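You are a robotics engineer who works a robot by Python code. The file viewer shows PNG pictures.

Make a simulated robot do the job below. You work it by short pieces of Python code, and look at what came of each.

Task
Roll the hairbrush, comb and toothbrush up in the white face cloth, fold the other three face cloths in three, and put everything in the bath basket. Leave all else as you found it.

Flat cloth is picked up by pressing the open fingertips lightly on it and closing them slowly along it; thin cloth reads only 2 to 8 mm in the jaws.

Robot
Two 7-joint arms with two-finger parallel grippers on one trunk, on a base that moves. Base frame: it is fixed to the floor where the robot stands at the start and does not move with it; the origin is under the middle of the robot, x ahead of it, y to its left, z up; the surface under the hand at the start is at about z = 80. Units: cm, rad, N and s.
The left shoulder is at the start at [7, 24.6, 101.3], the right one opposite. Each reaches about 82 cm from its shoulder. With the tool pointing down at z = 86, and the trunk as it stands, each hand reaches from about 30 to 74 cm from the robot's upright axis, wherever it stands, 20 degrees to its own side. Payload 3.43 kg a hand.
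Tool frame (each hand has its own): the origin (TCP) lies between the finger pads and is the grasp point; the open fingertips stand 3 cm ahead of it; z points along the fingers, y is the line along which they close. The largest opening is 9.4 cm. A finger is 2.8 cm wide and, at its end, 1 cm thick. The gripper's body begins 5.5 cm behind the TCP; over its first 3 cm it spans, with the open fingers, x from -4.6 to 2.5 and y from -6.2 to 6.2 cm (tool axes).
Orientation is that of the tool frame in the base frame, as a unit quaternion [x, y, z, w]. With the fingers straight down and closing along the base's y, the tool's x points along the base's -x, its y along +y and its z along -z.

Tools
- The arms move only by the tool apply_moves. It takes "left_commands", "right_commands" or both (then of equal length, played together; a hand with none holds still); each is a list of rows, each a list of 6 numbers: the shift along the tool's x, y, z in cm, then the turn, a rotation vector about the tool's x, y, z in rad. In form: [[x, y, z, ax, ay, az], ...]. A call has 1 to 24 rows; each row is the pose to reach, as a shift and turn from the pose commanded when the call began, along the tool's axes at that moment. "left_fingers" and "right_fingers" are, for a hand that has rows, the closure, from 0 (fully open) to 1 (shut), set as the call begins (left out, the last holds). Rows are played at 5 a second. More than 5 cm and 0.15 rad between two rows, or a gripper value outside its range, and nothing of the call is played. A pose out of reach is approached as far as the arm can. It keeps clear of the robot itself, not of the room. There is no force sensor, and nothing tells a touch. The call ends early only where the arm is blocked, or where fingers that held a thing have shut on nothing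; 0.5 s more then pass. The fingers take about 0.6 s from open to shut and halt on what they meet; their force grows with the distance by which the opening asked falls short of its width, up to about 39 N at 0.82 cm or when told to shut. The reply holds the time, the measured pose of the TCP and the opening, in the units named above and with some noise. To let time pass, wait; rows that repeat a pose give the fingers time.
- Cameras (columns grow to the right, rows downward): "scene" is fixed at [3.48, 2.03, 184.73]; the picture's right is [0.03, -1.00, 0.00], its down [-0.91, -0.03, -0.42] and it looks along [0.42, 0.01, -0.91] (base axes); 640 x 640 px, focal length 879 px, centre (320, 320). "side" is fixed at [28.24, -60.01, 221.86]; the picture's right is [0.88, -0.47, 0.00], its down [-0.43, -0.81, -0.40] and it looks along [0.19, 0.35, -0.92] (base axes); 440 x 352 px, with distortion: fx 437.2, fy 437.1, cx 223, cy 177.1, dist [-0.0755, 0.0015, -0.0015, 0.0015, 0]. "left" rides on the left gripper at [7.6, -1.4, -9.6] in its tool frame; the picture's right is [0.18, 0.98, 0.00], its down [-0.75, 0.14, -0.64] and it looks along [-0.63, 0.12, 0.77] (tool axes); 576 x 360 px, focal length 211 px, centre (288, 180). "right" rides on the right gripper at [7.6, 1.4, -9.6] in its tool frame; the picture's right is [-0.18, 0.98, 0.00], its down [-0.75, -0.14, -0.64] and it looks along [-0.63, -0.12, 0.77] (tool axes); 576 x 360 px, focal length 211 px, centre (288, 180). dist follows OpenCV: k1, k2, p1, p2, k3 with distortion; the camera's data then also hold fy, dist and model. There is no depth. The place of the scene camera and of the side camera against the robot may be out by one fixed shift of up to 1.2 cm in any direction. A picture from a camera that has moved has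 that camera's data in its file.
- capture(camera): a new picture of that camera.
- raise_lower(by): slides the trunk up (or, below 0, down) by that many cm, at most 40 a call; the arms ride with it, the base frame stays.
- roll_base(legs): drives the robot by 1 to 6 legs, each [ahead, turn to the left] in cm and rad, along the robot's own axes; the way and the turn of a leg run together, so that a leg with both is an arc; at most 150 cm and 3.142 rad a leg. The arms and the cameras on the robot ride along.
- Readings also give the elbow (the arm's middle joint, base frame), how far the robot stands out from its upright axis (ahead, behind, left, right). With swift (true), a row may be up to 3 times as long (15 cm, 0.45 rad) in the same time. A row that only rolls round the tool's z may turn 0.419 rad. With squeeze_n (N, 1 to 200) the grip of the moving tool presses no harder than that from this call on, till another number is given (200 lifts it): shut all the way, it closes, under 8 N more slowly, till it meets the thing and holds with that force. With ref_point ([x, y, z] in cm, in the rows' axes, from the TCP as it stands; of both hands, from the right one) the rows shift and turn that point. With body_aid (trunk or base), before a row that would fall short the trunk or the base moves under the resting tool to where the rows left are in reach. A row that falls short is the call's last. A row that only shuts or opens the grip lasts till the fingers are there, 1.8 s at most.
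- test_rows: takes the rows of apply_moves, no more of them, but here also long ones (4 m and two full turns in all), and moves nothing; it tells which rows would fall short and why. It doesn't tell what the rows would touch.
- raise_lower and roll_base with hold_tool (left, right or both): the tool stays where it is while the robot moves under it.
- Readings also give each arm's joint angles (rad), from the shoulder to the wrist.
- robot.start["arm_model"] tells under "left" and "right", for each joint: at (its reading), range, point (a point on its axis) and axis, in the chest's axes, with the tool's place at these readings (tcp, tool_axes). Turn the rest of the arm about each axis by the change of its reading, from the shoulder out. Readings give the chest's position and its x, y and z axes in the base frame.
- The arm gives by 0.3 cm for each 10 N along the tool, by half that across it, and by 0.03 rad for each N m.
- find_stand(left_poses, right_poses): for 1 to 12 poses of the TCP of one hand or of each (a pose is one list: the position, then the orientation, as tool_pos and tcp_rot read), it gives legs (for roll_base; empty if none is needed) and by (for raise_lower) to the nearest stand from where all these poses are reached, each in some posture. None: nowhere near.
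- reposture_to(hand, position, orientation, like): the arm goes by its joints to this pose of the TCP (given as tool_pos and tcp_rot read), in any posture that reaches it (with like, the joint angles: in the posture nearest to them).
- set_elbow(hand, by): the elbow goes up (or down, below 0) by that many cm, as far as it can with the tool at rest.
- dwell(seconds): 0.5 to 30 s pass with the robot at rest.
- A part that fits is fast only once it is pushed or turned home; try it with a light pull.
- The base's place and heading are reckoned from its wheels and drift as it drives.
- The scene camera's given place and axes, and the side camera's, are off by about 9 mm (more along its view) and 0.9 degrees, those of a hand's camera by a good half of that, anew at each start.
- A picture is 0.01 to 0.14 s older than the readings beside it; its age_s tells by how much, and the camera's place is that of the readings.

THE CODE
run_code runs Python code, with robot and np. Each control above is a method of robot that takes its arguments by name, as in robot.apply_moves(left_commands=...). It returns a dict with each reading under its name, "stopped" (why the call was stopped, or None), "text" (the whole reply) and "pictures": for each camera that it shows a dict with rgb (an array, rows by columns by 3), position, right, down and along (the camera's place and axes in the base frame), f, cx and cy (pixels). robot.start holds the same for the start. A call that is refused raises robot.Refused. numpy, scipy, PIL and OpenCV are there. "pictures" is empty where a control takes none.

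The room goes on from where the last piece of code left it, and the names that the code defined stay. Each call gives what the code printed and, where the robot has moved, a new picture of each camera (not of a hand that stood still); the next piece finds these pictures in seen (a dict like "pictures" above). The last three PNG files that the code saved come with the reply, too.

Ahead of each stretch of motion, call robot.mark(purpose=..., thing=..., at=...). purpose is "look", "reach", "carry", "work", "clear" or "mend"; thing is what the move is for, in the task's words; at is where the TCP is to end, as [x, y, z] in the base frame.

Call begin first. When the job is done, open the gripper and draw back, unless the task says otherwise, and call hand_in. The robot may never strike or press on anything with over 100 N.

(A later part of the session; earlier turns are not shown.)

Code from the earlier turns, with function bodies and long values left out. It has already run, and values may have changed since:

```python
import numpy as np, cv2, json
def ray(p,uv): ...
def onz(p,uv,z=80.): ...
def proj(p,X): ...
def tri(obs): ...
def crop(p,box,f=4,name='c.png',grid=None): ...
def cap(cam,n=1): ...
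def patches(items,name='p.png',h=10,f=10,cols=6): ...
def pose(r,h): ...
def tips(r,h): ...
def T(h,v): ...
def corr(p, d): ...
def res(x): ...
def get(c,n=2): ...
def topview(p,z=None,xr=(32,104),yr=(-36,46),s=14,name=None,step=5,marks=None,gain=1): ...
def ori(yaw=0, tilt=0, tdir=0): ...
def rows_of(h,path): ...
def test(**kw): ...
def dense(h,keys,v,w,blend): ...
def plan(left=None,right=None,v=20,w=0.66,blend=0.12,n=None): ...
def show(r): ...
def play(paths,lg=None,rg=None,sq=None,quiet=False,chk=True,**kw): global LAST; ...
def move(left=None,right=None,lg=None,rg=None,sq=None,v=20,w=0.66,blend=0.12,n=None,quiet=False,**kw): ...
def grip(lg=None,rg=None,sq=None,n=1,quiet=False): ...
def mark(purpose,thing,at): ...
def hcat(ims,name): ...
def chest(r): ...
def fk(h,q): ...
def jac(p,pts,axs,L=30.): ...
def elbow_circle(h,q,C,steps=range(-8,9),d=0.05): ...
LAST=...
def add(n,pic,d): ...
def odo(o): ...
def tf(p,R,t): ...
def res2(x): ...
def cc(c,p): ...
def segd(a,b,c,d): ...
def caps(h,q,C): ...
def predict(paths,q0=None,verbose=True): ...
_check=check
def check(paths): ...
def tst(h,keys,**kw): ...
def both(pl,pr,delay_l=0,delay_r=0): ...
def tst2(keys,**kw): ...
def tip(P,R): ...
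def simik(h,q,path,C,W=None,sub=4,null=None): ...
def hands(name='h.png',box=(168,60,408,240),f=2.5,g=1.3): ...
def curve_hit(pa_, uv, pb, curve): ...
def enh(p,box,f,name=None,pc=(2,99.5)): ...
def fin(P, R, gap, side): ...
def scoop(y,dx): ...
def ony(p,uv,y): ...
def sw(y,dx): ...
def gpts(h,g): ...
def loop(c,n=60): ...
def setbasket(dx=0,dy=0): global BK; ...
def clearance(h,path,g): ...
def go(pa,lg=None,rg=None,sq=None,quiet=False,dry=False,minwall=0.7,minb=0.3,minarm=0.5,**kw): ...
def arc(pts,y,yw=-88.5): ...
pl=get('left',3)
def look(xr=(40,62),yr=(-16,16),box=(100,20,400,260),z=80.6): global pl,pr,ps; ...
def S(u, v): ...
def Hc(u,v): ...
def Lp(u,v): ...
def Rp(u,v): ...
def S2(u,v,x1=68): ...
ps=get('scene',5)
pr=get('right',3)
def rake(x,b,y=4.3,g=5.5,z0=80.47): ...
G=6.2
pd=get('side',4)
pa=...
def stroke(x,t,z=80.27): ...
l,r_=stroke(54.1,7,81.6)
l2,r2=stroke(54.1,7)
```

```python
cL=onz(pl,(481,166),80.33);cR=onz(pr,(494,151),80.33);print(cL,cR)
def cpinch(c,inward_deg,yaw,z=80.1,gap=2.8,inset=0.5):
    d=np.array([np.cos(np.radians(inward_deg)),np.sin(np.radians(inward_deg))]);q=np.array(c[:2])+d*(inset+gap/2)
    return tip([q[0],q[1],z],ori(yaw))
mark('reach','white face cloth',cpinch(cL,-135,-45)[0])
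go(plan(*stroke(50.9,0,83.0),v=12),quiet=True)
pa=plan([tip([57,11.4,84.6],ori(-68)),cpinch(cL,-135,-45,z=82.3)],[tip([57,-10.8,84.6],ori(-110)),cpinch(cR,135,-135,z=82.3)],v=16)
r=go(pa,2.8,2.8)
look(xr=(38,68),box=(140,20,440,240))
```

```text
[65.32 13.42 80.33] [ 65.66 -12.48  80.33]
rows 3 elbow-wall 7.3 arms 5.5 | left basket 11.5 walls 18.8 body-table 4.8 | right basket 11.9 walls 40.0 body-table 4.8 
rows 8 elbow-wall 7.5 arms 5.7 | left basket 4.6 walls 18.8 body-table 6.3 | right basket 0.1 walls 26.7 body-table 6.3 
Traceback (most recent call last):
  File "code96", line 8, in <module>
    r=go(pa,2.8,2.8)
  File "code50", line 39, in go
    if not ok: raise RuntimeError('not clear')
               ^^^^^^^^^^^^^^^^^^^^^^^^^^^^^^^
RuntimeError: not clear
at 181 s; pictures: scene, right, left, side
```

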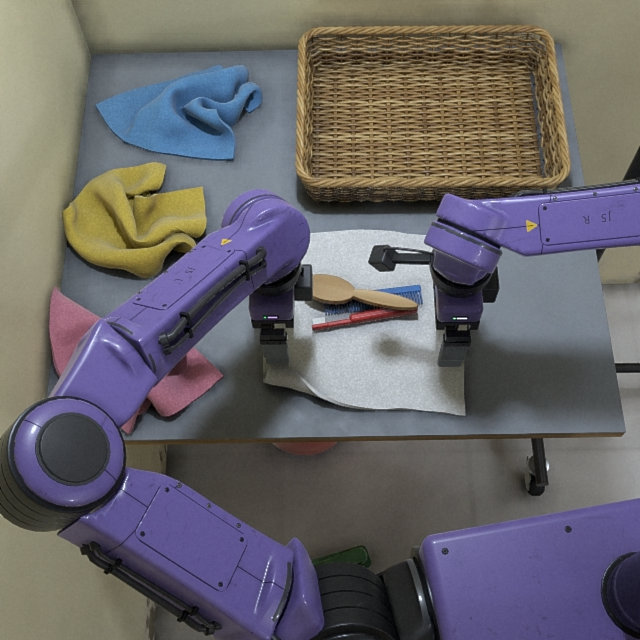

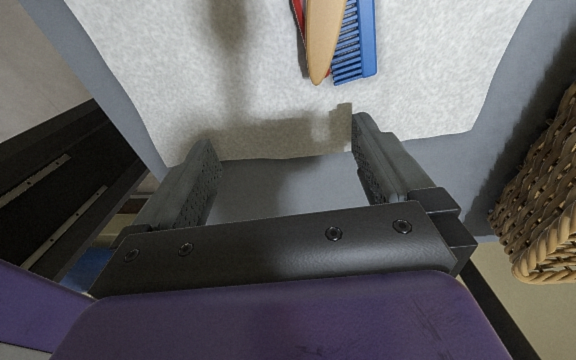

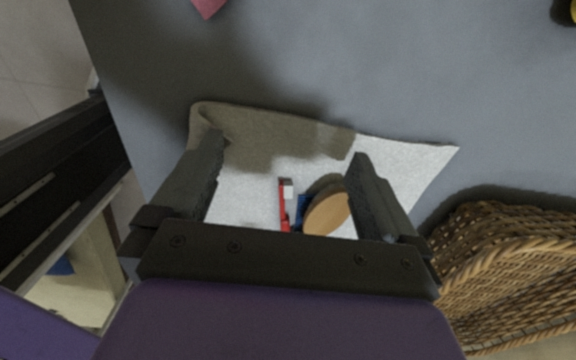

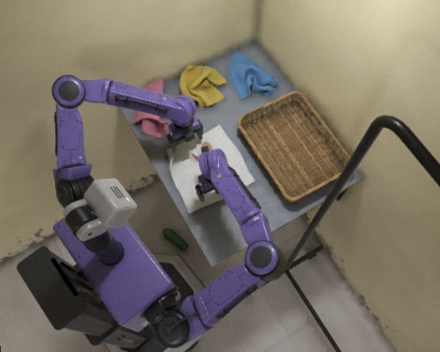

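```python
def go(pa,lg=None,rg=None,sq=None,quiet=False,dry=False,minwall=0.7,minb=0.3,minarm=0.5,**kw):
    w=predict(pa,verbose=False);ok=w['wall']>minwall and w['arm']>minarm or (w['arm']>minarm and 'left' not in pa);s=f"rows {len(next(iter(pa.values())))} elbow-wall {w['wall']:.1f} arms {w['arm']:.1f}"
    for h,g in (('left',lg),('right',rg)):
        if h in pa:
            g0=LAST[h+'_finger_gap'];g=g0 if g is None else g
            b,wl,t=clearance(h,pa[h][:4],max(g0,g))
            if len(pa[h])>4: b,wl,t=np.minimum((b,wl,t),clearance(h,pa[h][4:],g))
            s+=f' | {h} basket {b:.1f} walls {wl:.1f} body-table {t:.1f}'
            ok=ok and b>minb and wl>0.5 and t>0.4
    t=_check(pa);ok=ok and 'every row' in t
    print(s,'' if 'every row' in t else t)
    if dry: return w
    if not ok: raise RuntimeError('not clear')
    return play(pa,lg,rg,sq,quiet,chk=False,**kw)
pa=plan([tip([51.5,11.2,85.8],ori(-84)),tip([57.5,11.6,85.3],ori(-66)),cpinch(cL,-135,-45,z=82.3)],[tip([52,-10.3,85],ori(-92)),tip([57,-10.8,84.8],ori(-110)),cpinch(cR,135,-135,z=82.3)],v=16)
r=go(pa,2.8,2.8)
look(xr=(38,68),box=(140,20,440,240))
```

```text
rows 9 elbow-wall 7.3 arms 5.7 | left basket 4.2 walls 18.8 body-table 6.3 | right basket 2.2 walls 26.7 body-table 6.3 
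t=183.0 
 left: [63.98 12.04 85.3 ] err [ 0.   -0.04  0.  ] rot 0.2 gap 2.85 elbow [32.6, 17.4, 115.2] q [ 2.19  0.43  0.6   1.31 -0.4  -1.39 -0.15]
 right: [ 64.42 -11.07  85.18] err [ 0.1   0.07 -0.12] rot 0.5 gap 2.77 elbow [49.3, -40.6, 108.3] q [ 1.84  0.11  1.24  1.16  1.42  1.71 -0.13] 
 chest [9.73, -23.15, 101.56] base [9.82, -23.09, 0.194] out [66.0, 27.0, 43.0, 32.0]
at 183 s; pictures: scene, right, left, side, b.png, c.png
```

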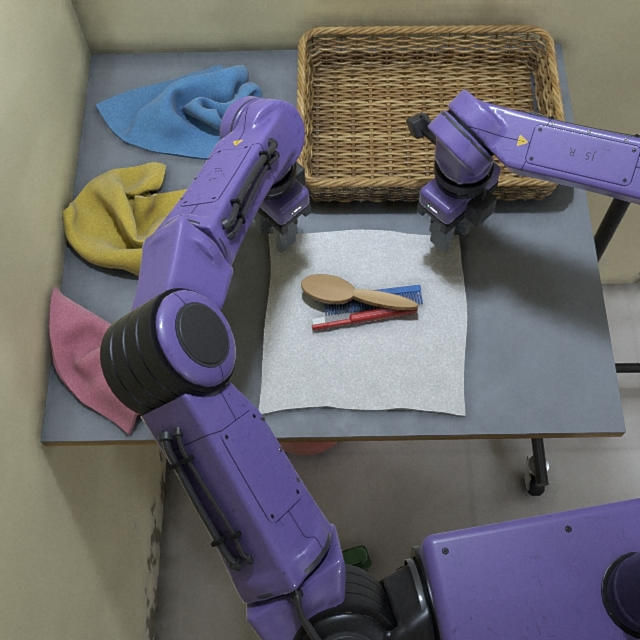

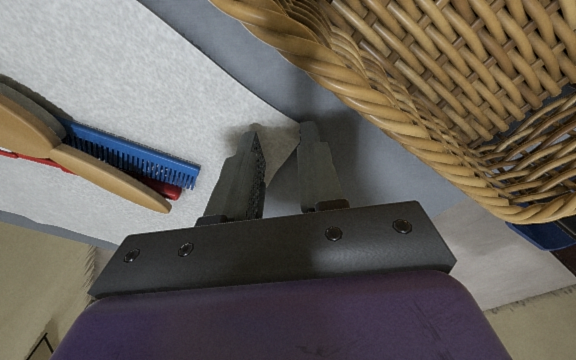

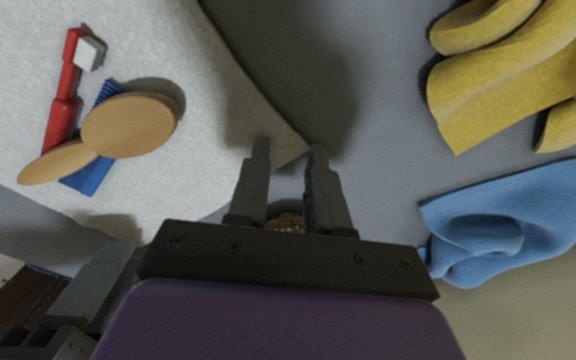

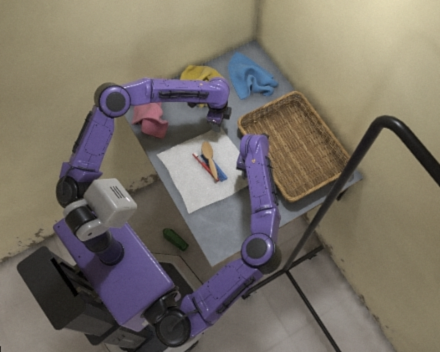

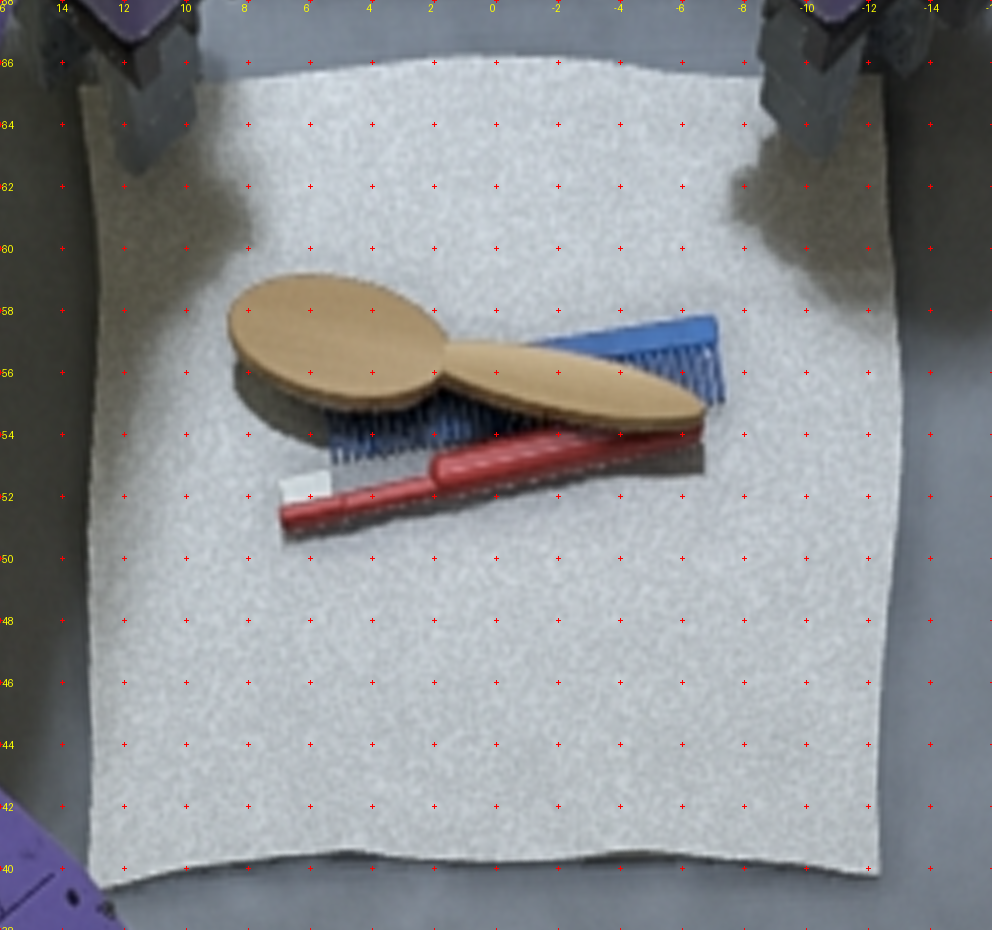

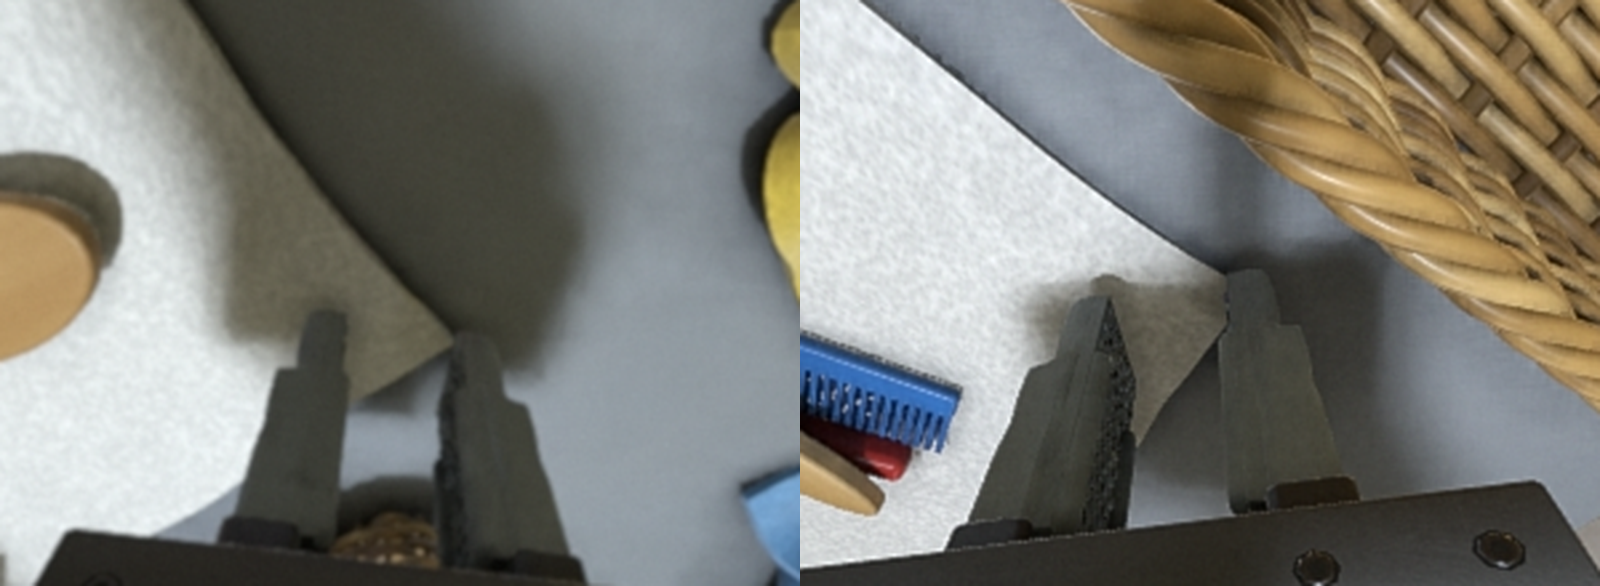

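```python
PL=cpinch(cL,-135,-45,z=80.08,inset=0.8);PR=cpinch(cR,135,-135,z=80.12,inset=0.8);print(PL[0],PR[0])
go(plan([PL],[PR],v=6),quiet=True);show(LAST)
mark('work','white face cloth',PL[0])
r=go(plan([PL],[PR],n=1),0,0,7)
look(xr=(38,68),box=(140,20,440,240))
```

```text
[63.76 11.87 83.08] [ 64.11 -10.93  83.12]
rows 4 elbow-wall 15.3 arms 10.7 | left basket 2.5 walls 21.4 body-table 4.1 | right basket 2.2 walls 26.7 body-table 4.2 
t=184.1 
 left: [63.76 11.84 83.35] err [-0.   -0.03  0.27] rot 0.4 gap 2.81 elbow [32.9, 17.4, 114.6] q [ 2.16  0.43  0.59  1.33 -0.43 -1.33 -0.17]
 right: [ 64.13 -10.88  83.24] err [0.02 0.05 0.12] rot 0.4 gap 2.77 elbow [49.5, -40.5, 107.3] q [ 1.8   0.1   1.24  1.17  1.41  1.67 -0.1 ] 
 chest [9.65, -23.2, 101.58] base [9.82, -23.08, 0.194] out [66.0, 27.0, 43.0, 32.0] 
rows 1 elbow-wall 15.4 arms 10.7 | left basket 2.5 walls 21.6 body-table 4.1 | right basket 2.2 walls 26.9 body-table 4.2 
t=189.2 
 left: [63.71 11.72 83.35] err [-0.05 -0.15  0.27] rot 0.5 gap 0.48 elbow [32.9, 17.4, 114.6] q [ 2.16  0.43  0.59  1.33 -0.43 -1.33 -0.17]
 right: [ 64.01 -10.84  83.25] err [-0.1   0.09  0.13] rot 0.4 gap 0.0 elbow [49.5, -40.7, 107.3] q [ 1.8   0.11  1.24  1.19  1.4   1.66 -0.09] 
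 chest [9.63, -23.19, 101.56] base [9.82, -23.09, 0.194] out [66.0, 27.0, 43.0, 33.0]
at 189 s; pictures: scene, right, left, side, b.png, c.png
```

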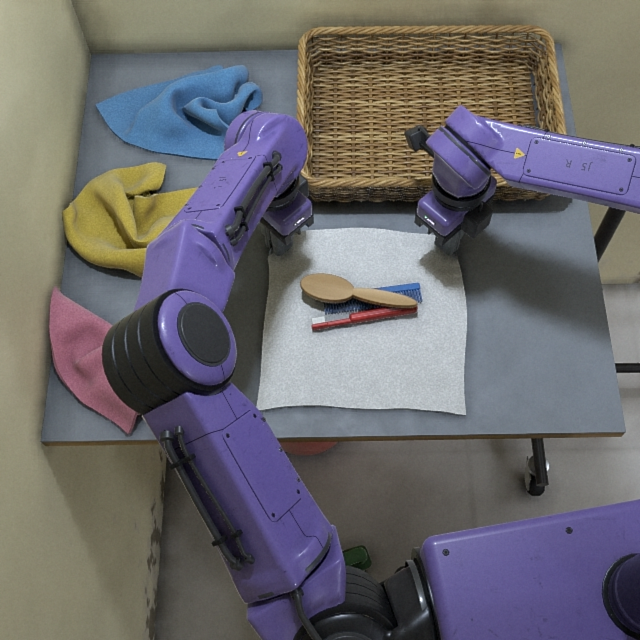

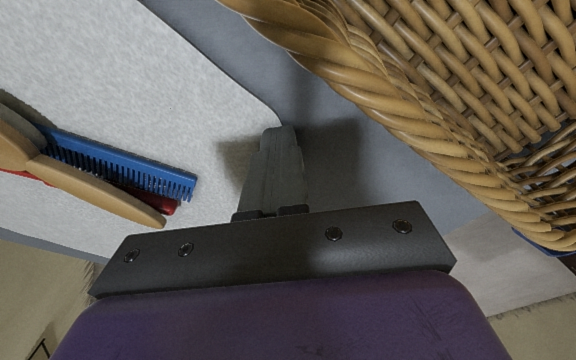

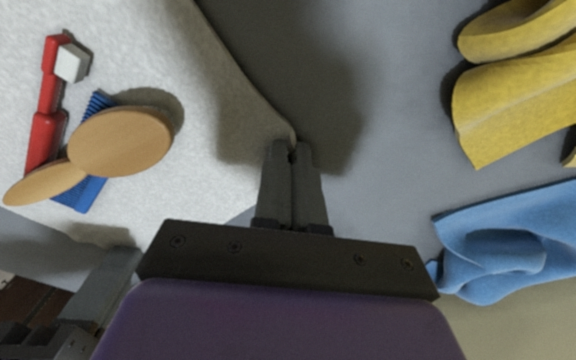

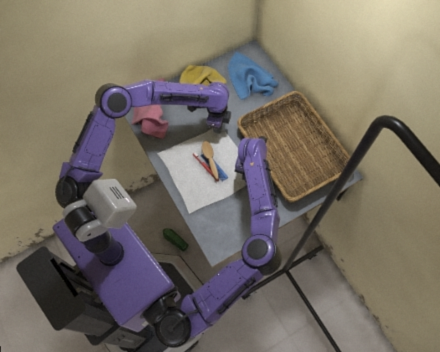

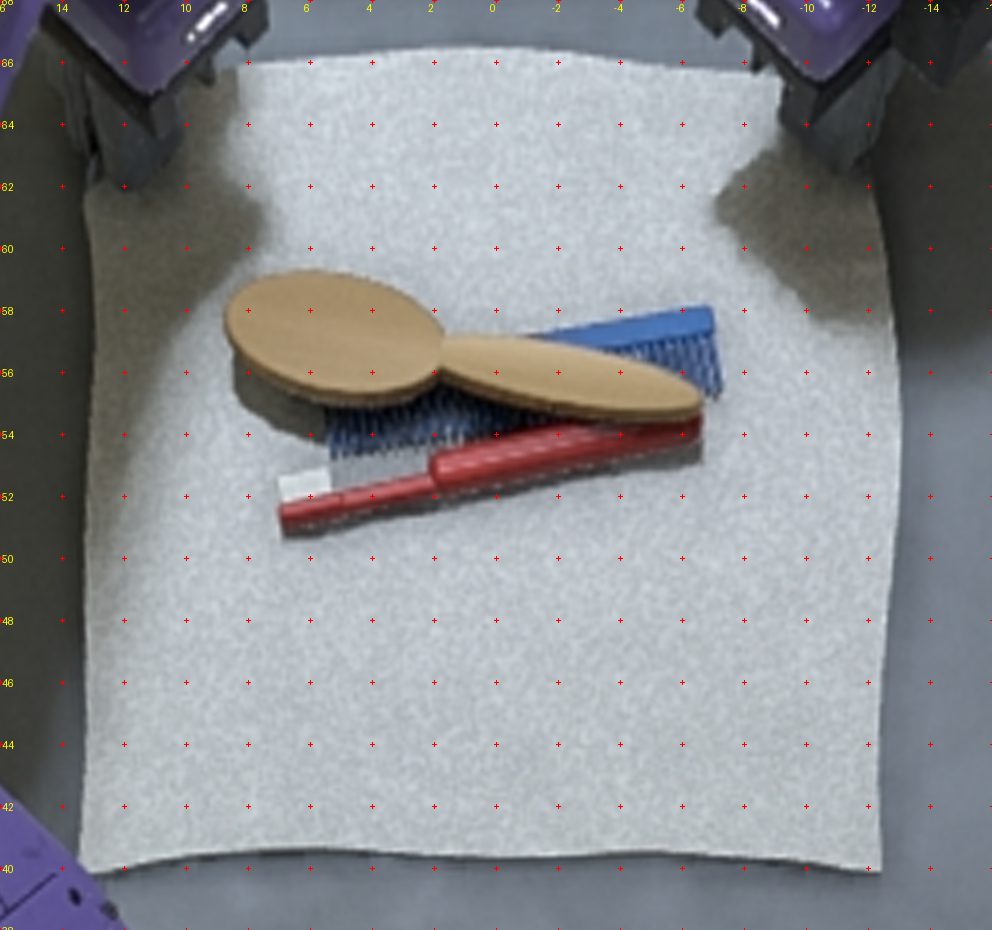

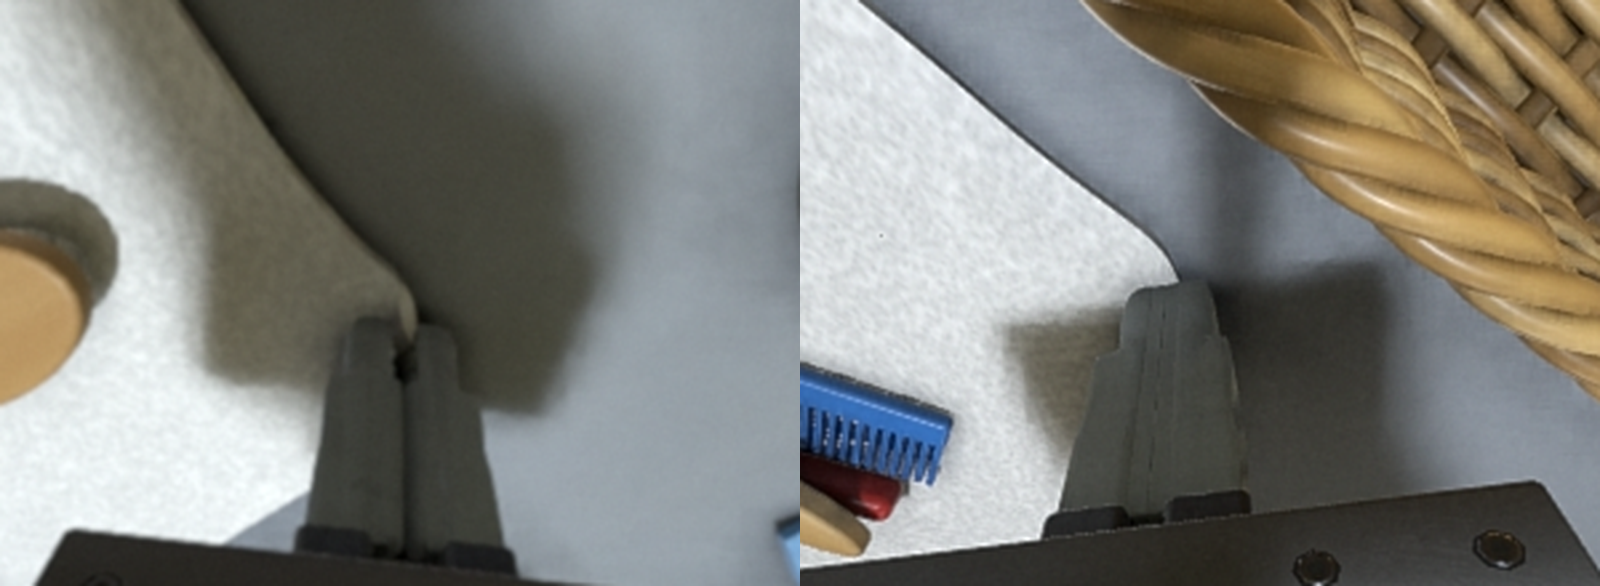

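```python
enh(pr,(235,85,335,175),9,'a.png');enh(ps,(415,210,485,275),12,'b.png');enh(pl,(245,95,345,185),9,'c.png')
```

```text
at 189 s; pictures: a.png, b.png, c.png
```

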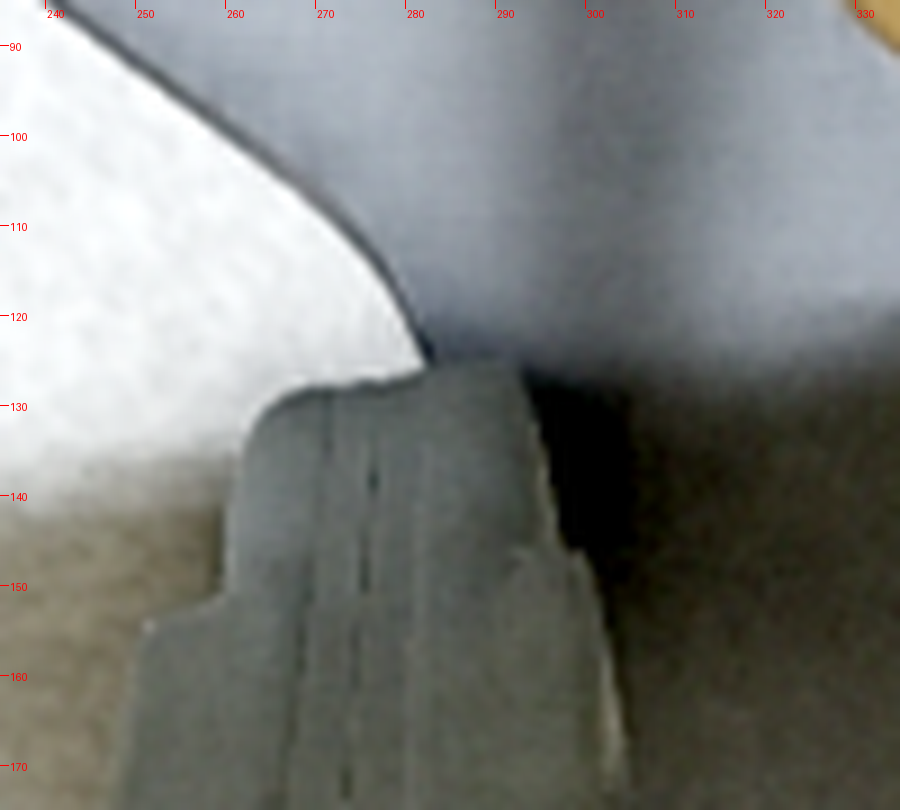

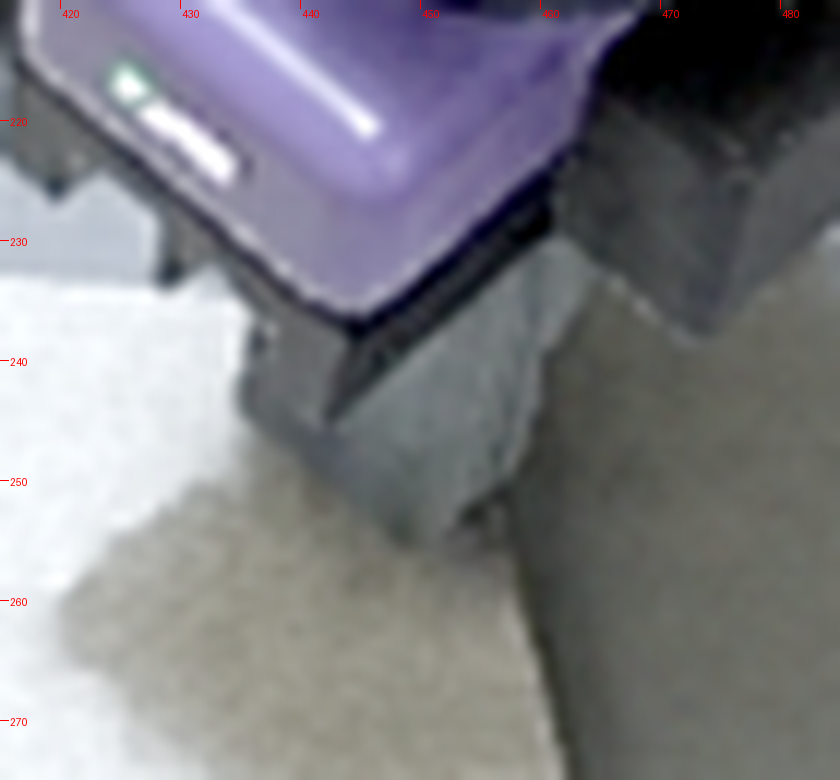

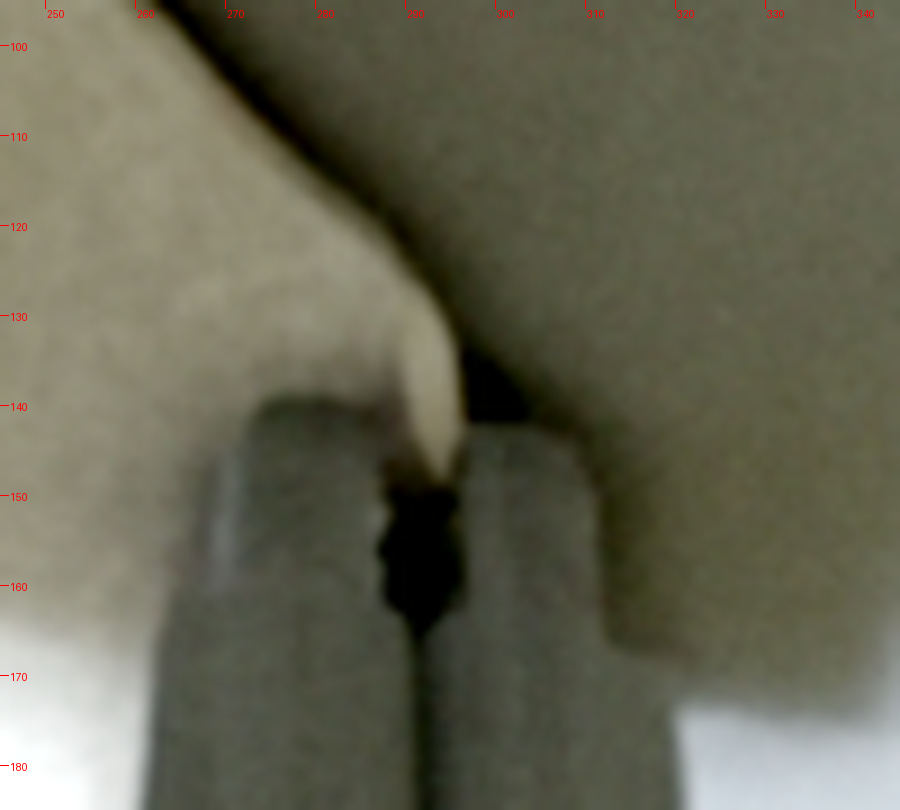

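```python
mark('mend','white face cloth',PR[0]+[0,0,1.5])
r=go(plan(None,[cpinch(cR,135,-135,z=81.8,inset=1.1)],v=8),None,3.4)
ps=get('scene',3);pr=get('right',3)
enh(pr,(215,75,345,195),7,'a.png');enh(ps,(415,210,485,275),12,'b.png')
```

```text
rows 3 elbow-wall 15.3 arms 10.4 | right basket 2.2 walls 27.0 body-table 4.6 
t=190.3 
 left: [63.72 11.74 83.34] err [-0.04 -0.13  0.26] rot 0.6 gap 0.48 elbow [32.9, 17.4, 114.7] q [ 2.17  0.43  0.59  1.33 -0.43 -1.32 -0.17]
 right: [ 63.9  -10.7   84.81] err [0.01 0.01 0.01] rot 0.3 gap 3.4 elbow [49.3, -40.5, 108.2] q [ 1.83  0.1   1.25  1.18  1.41  1.69 -0.1 ] 
 chest [9.68, -23.2, 101.56] base [9.82, -23.09, 0.194] out [66.0, 27.0, 43.0, 32.0]
at 190 s; pictures: scene, right, side, a.png, b.png
```

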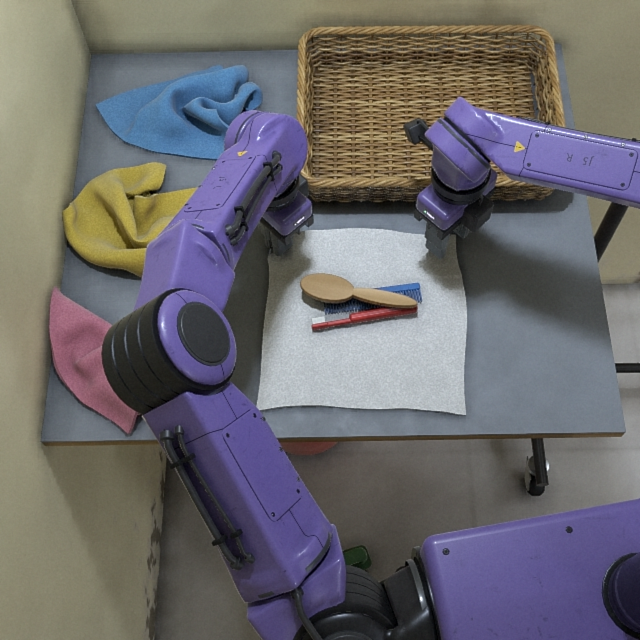

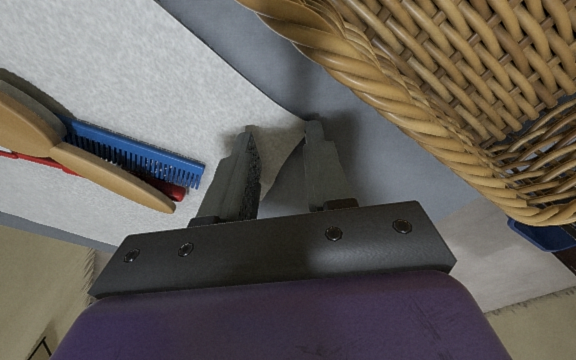

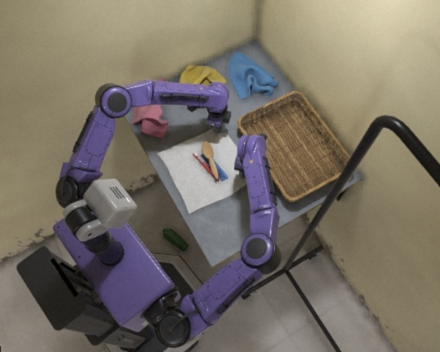

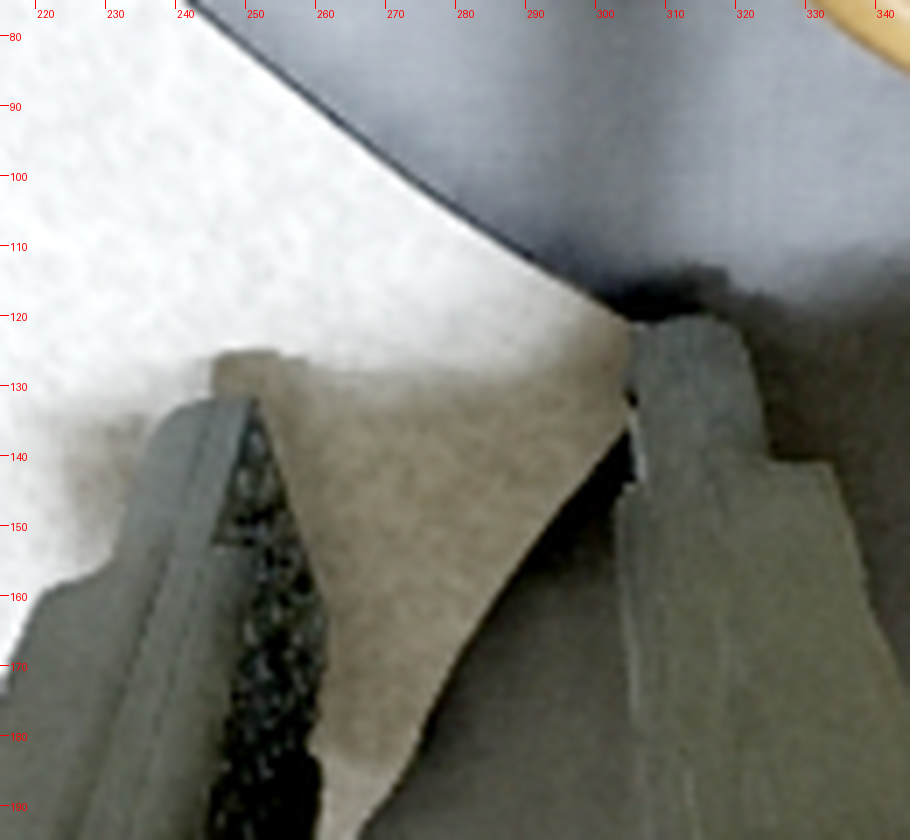

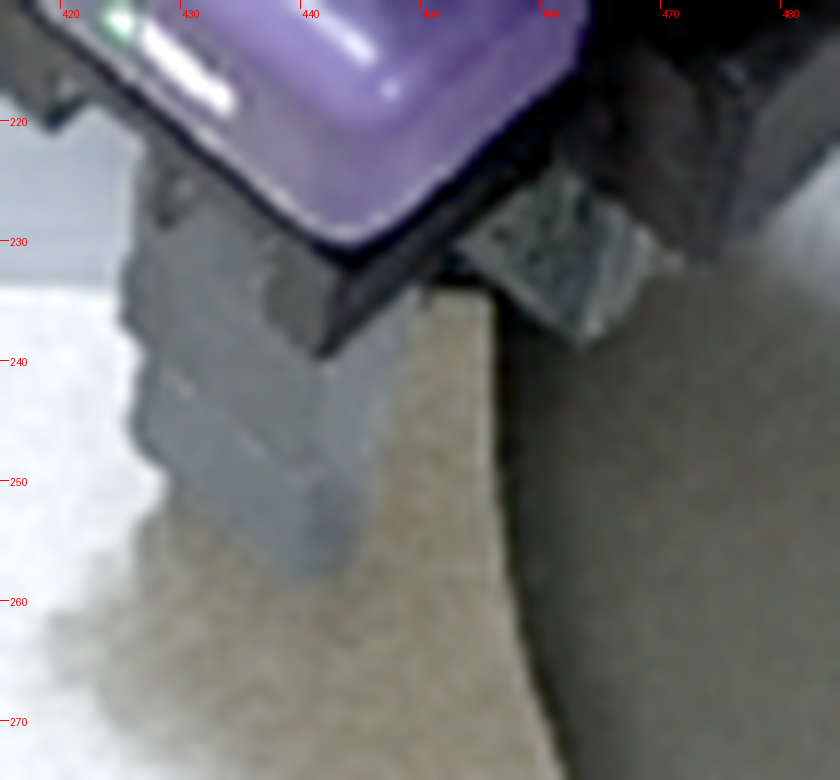

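```python
print(tri([(ps,(456.2,234.2)),(pr,(309,126))]),onz(ps,(456.2,234.2),80.33),onz(pr,(309,126),80.33))
p,R=pose(LAST,'right');print('outer finger inner tip',p+R.apply([0,1.7,3]),'inner',p+R.apply([0,-1.7,3]))
print([onz(pr,q,80.33) for q in [(243,75),(280,105),(300,117)]],[onz(pr,q,80.33) for q in [(300,142),(280,170),(267,194)]])
```

```text
(array([ 65.89, -12.  ,  80.28]), array([0.1, 0.1])) [ 65.89 -12.09  80.33] [ 65.89 -11.88  80.33]
outer finger inner tip [ 65.12 -11.91  81.82] inner [62.7  -9.51 81.8 ]
[array([66.2 , -6.4 , 80.33]), array([65.96, -9.32, 80.33]), array([ 66.06, -10.94,  80.33])] [array([ 64.47, -12.14,  80.33]), array([ 61.37, -12.38,  80.33]), array([ 58.34, -12.94,  80.33])]
at 190 s; pictures: none, as the robot has not moved
```

```python
cR=np.array([65.9,-12.0])
PR=cpinch(cR,137,-133,z=80.02,inset=0.9,gap=3.7)
go(plan(None,[PR],v=5),None,3.7,quiet=True);show(LAST)
r=go(plan(None,[PR],n=1),None,0,7)
pr=get('right',3);enh(pr,(215,75,345,195),7,'a.png')
```

```text
rows 4 elbow-wall 15.3 arms 10.0 | right basket 2.1 walls 27.1 body-table 4.1 
t=191.4 
 left: [63.7  11.74 83.35] err [-0.06 -0.13  0.27] rot 0.6 gap 0.48 elbow [32.9, 17.4, 114.7] q [ 2.17  0.43  0.59  1.33 -0.43 -1.32 -0.17]
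 right: [ 63.88 -10.16  83.2 ] err [-0.01 -0.04  0.18] rot 0.3 gap 3.7 elbow [49.4, -39.9, 107.2] q [ 1.8   0.08  1.24  1.15  1.41  1.67 -0.12] 
 chest [9.64, -23.23, 101.57] base [9.82, -23.09, 0.194] out [66.0, 27.0, 43.0, 32.0] 
rows 1 elbow-wall 15.3 arms 9.9 | right basket 2.1 walls 27.3 body-table 4.1 
t=194.2 
 left: [63.7  11.74 83.35] err [-0.06 -0.13  0.27] rot 0.7 gap 0.48 elbow [32.9, 17.4, 114.7] q [ 2.17  0.43  0.59  1.33 -0.43 -1.32 -0.17]
 right: [ 63.82 -10.02  83.21] err [-0.07  0.1   0.19] rot 0.4 gap 0.44 elbow [49.4, -39.9, 107.2] q [ 1.8   0.08  1.24  1.15  1.41  1.66 -0.12] 
 chest [9.63, -23.19, 101.56] base [9.82, -23.09, 0.194] out [66.0, 27.0, 43.0, 32.0]
at 194 s; pictures: scene, right, side, a.png
```

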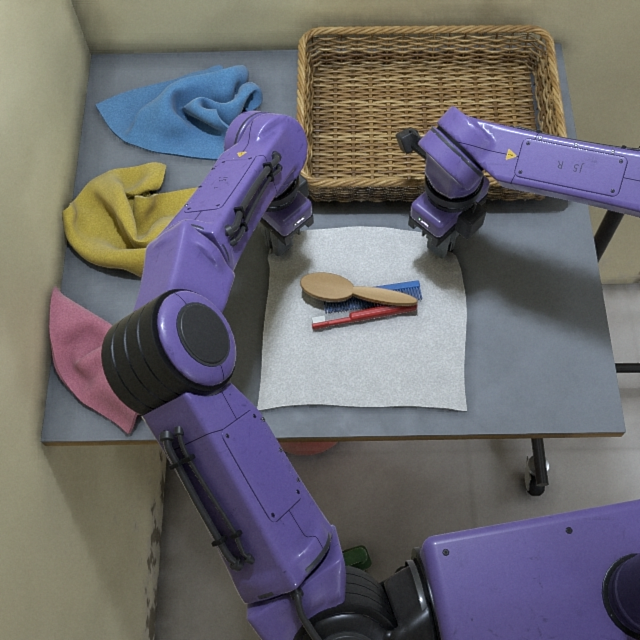

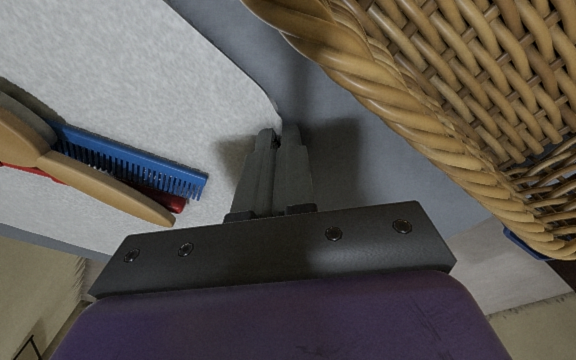

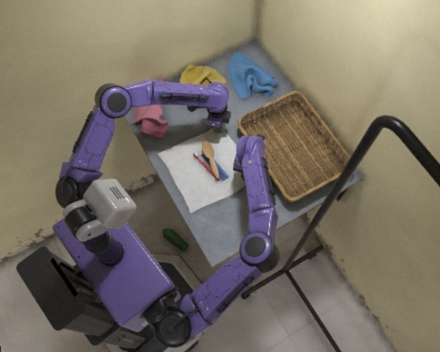

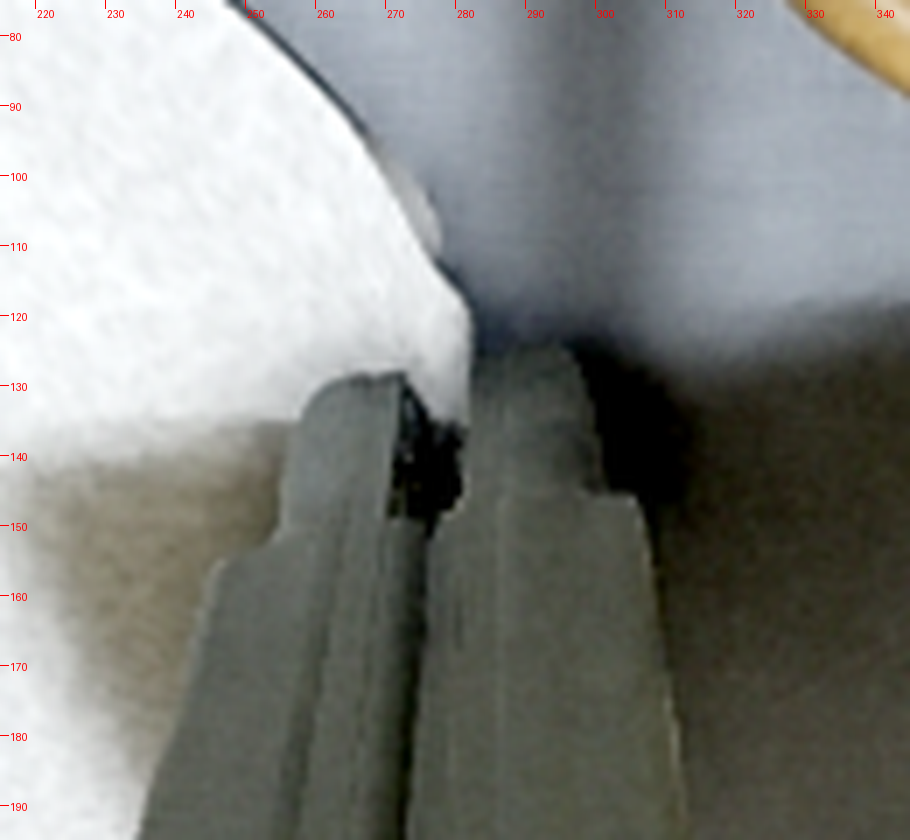

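```python
def wp(x,y,z,yaw,t=0,td=0): return tip([x,y,z],ori(yaw,t,td))
mark('work','white face cloth',[53.5,11.7,88.2])
pL=[wp(62.6,11.85,83.0,-55,2),wp(60.0,11.8,85.0,-74,7),wp(57.3,11.7,85.5,-92,13),wp(54.3,11.7,85.3,-108,18)]
pR=[wp(62.7,-10.1,83.0,-123,2),wp(60.2,-10.05,85.0,-104,7),wp(57.5,-10.0,85.5,-86,13),wp(54.8,-10.0,85.1,-70,18)]
r=go(plan(pL,pR,v=7,w=0.6),0,0,20)
look(xr=(38,68),box=(140,20,440,240))
```

```text
rows 13 elbow-wall 4.8 arms 5.9 | left basket 2.9 walls 18.1 body-table 4.5 | right basket 2.5 walls 27.6 body-table 4.4 
t=197.3 
 left: [53.33 11.7  88.09] err [-0.04  0.   -0.06] rot 0.5 gap 0.41 elbow [18.9, 27.5, 114.4] q [ 2.52  0.99  0.62  2.07 -1.05 -1.21 -0.88]
 right: [53.92 -9.95 87.9 ] err [ 0.05  0.05 -0.05] rot 0.1 gap 0.3 elbow [47.3, -42.41, 114.5] q [ 2.07  0.15  1.24  1.74  1.25  1.55 -0.66] 
 chest [9.72, -23.14, 101.57] base [9.82, -23.09, 0.194] out [53.0, 27.0, 56.0, 32.0]
at 197 s; pictures: scene, right, left, side, b.png, c.png
```

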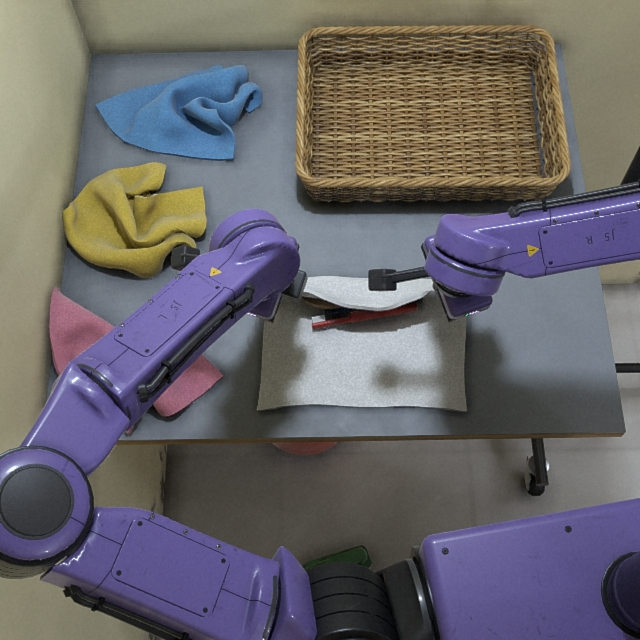

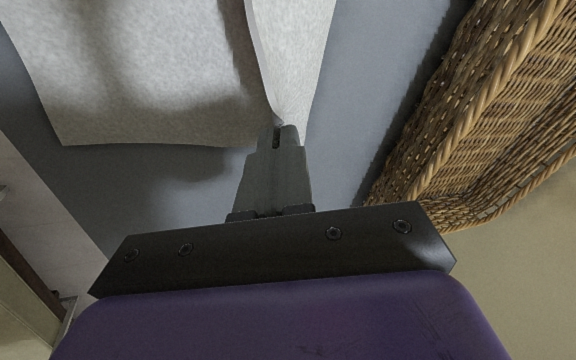

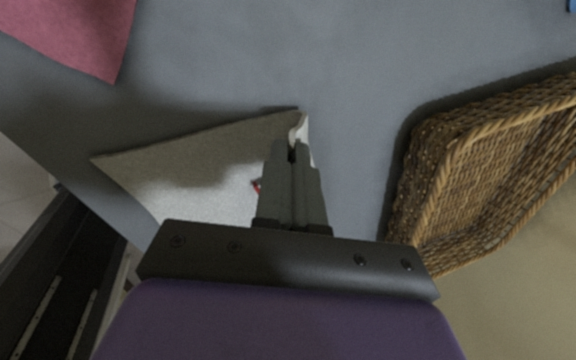

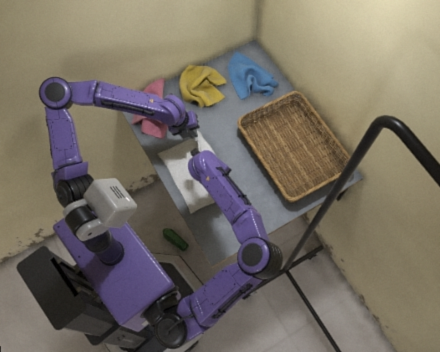

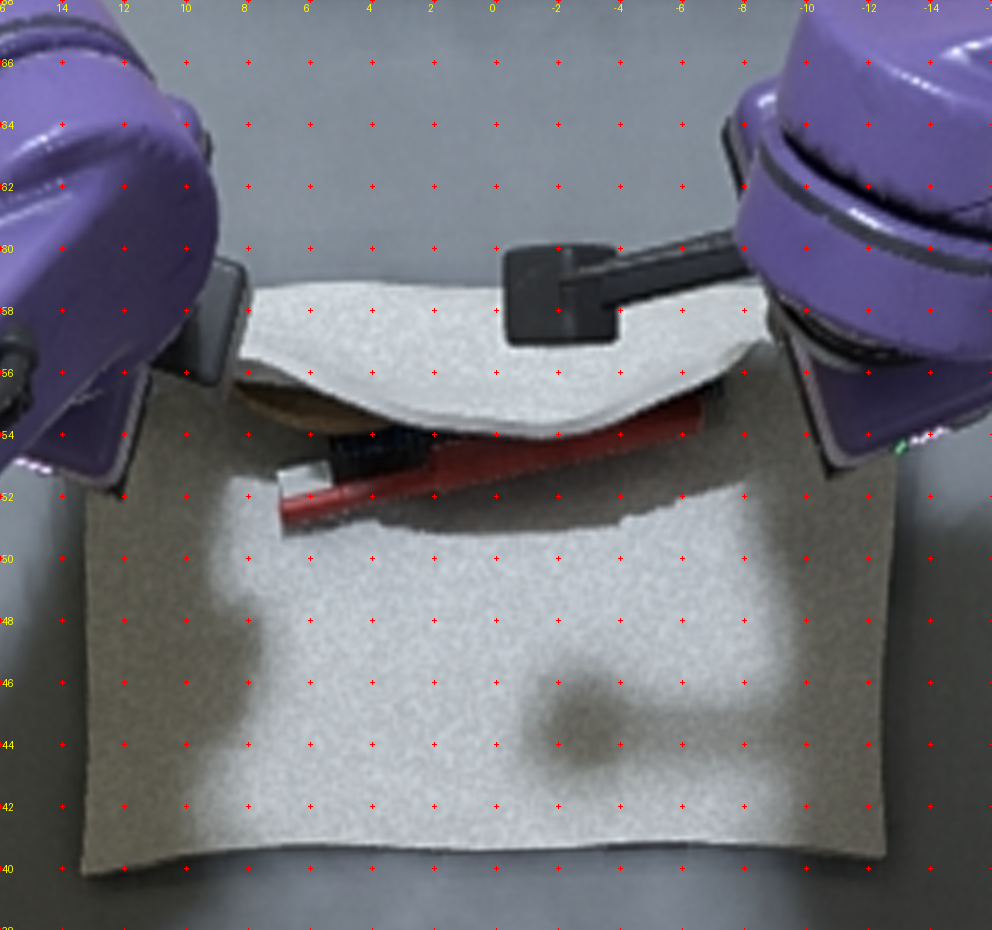

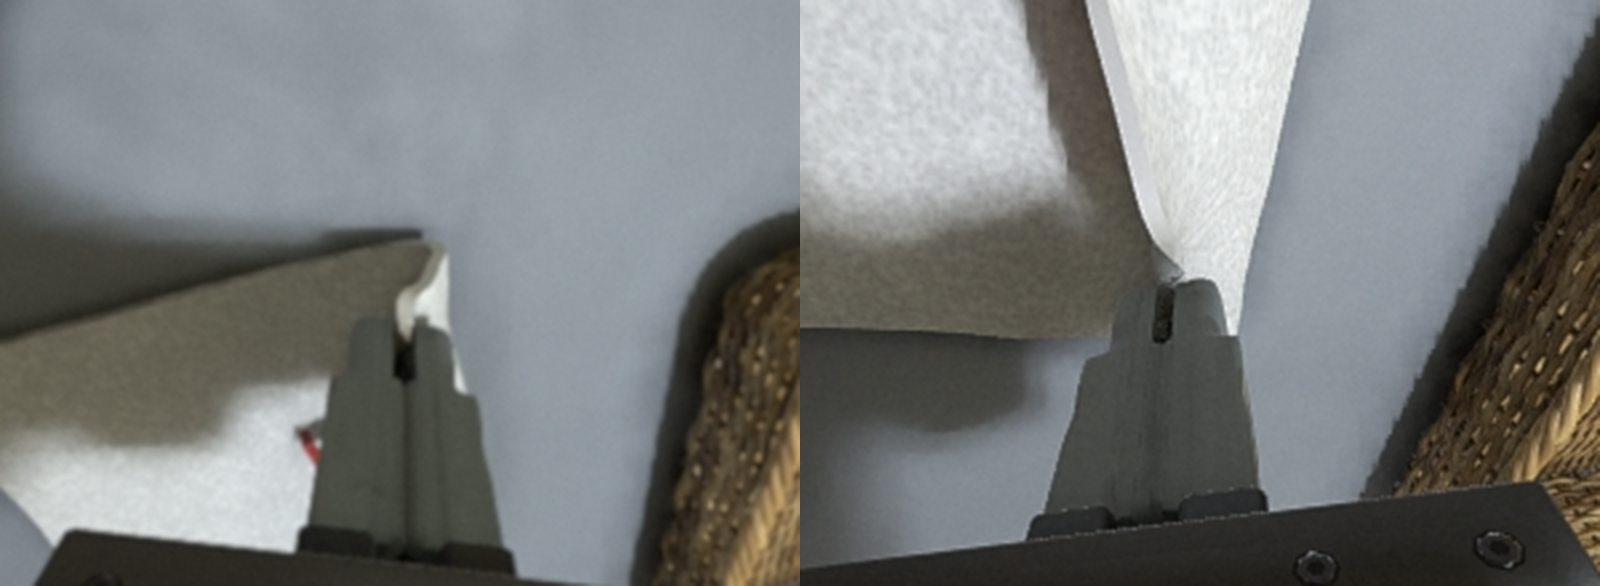

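```python
mark('work','white face cloth',[48.6,11.5,85.0])
pL=[wp(51.8,11.6,84.7,-120,20),wp(49.7,11.4,82.6,-132,20)]
pR=[wp(52.1,-9.95,84.5,-58,20),wp(49.9,-9.9,82.5,-46,20)]
r=go(plan(pL,pR,v=5,w=0.5))
look(xr=(38,68),box=(140,20,440,240))
```

```text
rows 8 elbow-wall 2.1 arms 6.1 | left basket 14.2 walls 18.1 body-table 5.6 | right basket 13.7 walls 39.8 body-table 5.5 
t=199.6 
 left: [48.62 11.37 85.38] err [-0.05 -0.03 -0.04] rot 0.2 gap 0.41 elbow [15.0, 29.9, 110.3] q [ 2.56  1.2   0.57  2.28 -1.26 -1.27 -1.17]
 right: [48.88 -9.82 85.29] err [ 0.01  0.08 -0.03] rot 0.4 gap 0.3 elbow [46.7, -40.8, 115.2] q [ 2.09  0.1   1.22  1.88  1.22  1.51 -0.85] 
 chest [9.71, -23.14, 101.56] base [9.82, -23.09, 0.194] out [49.0, 27.0, 59.0, 31.0]
at 200 s; pictures: scene, right, left, side, b.png, c.png
```

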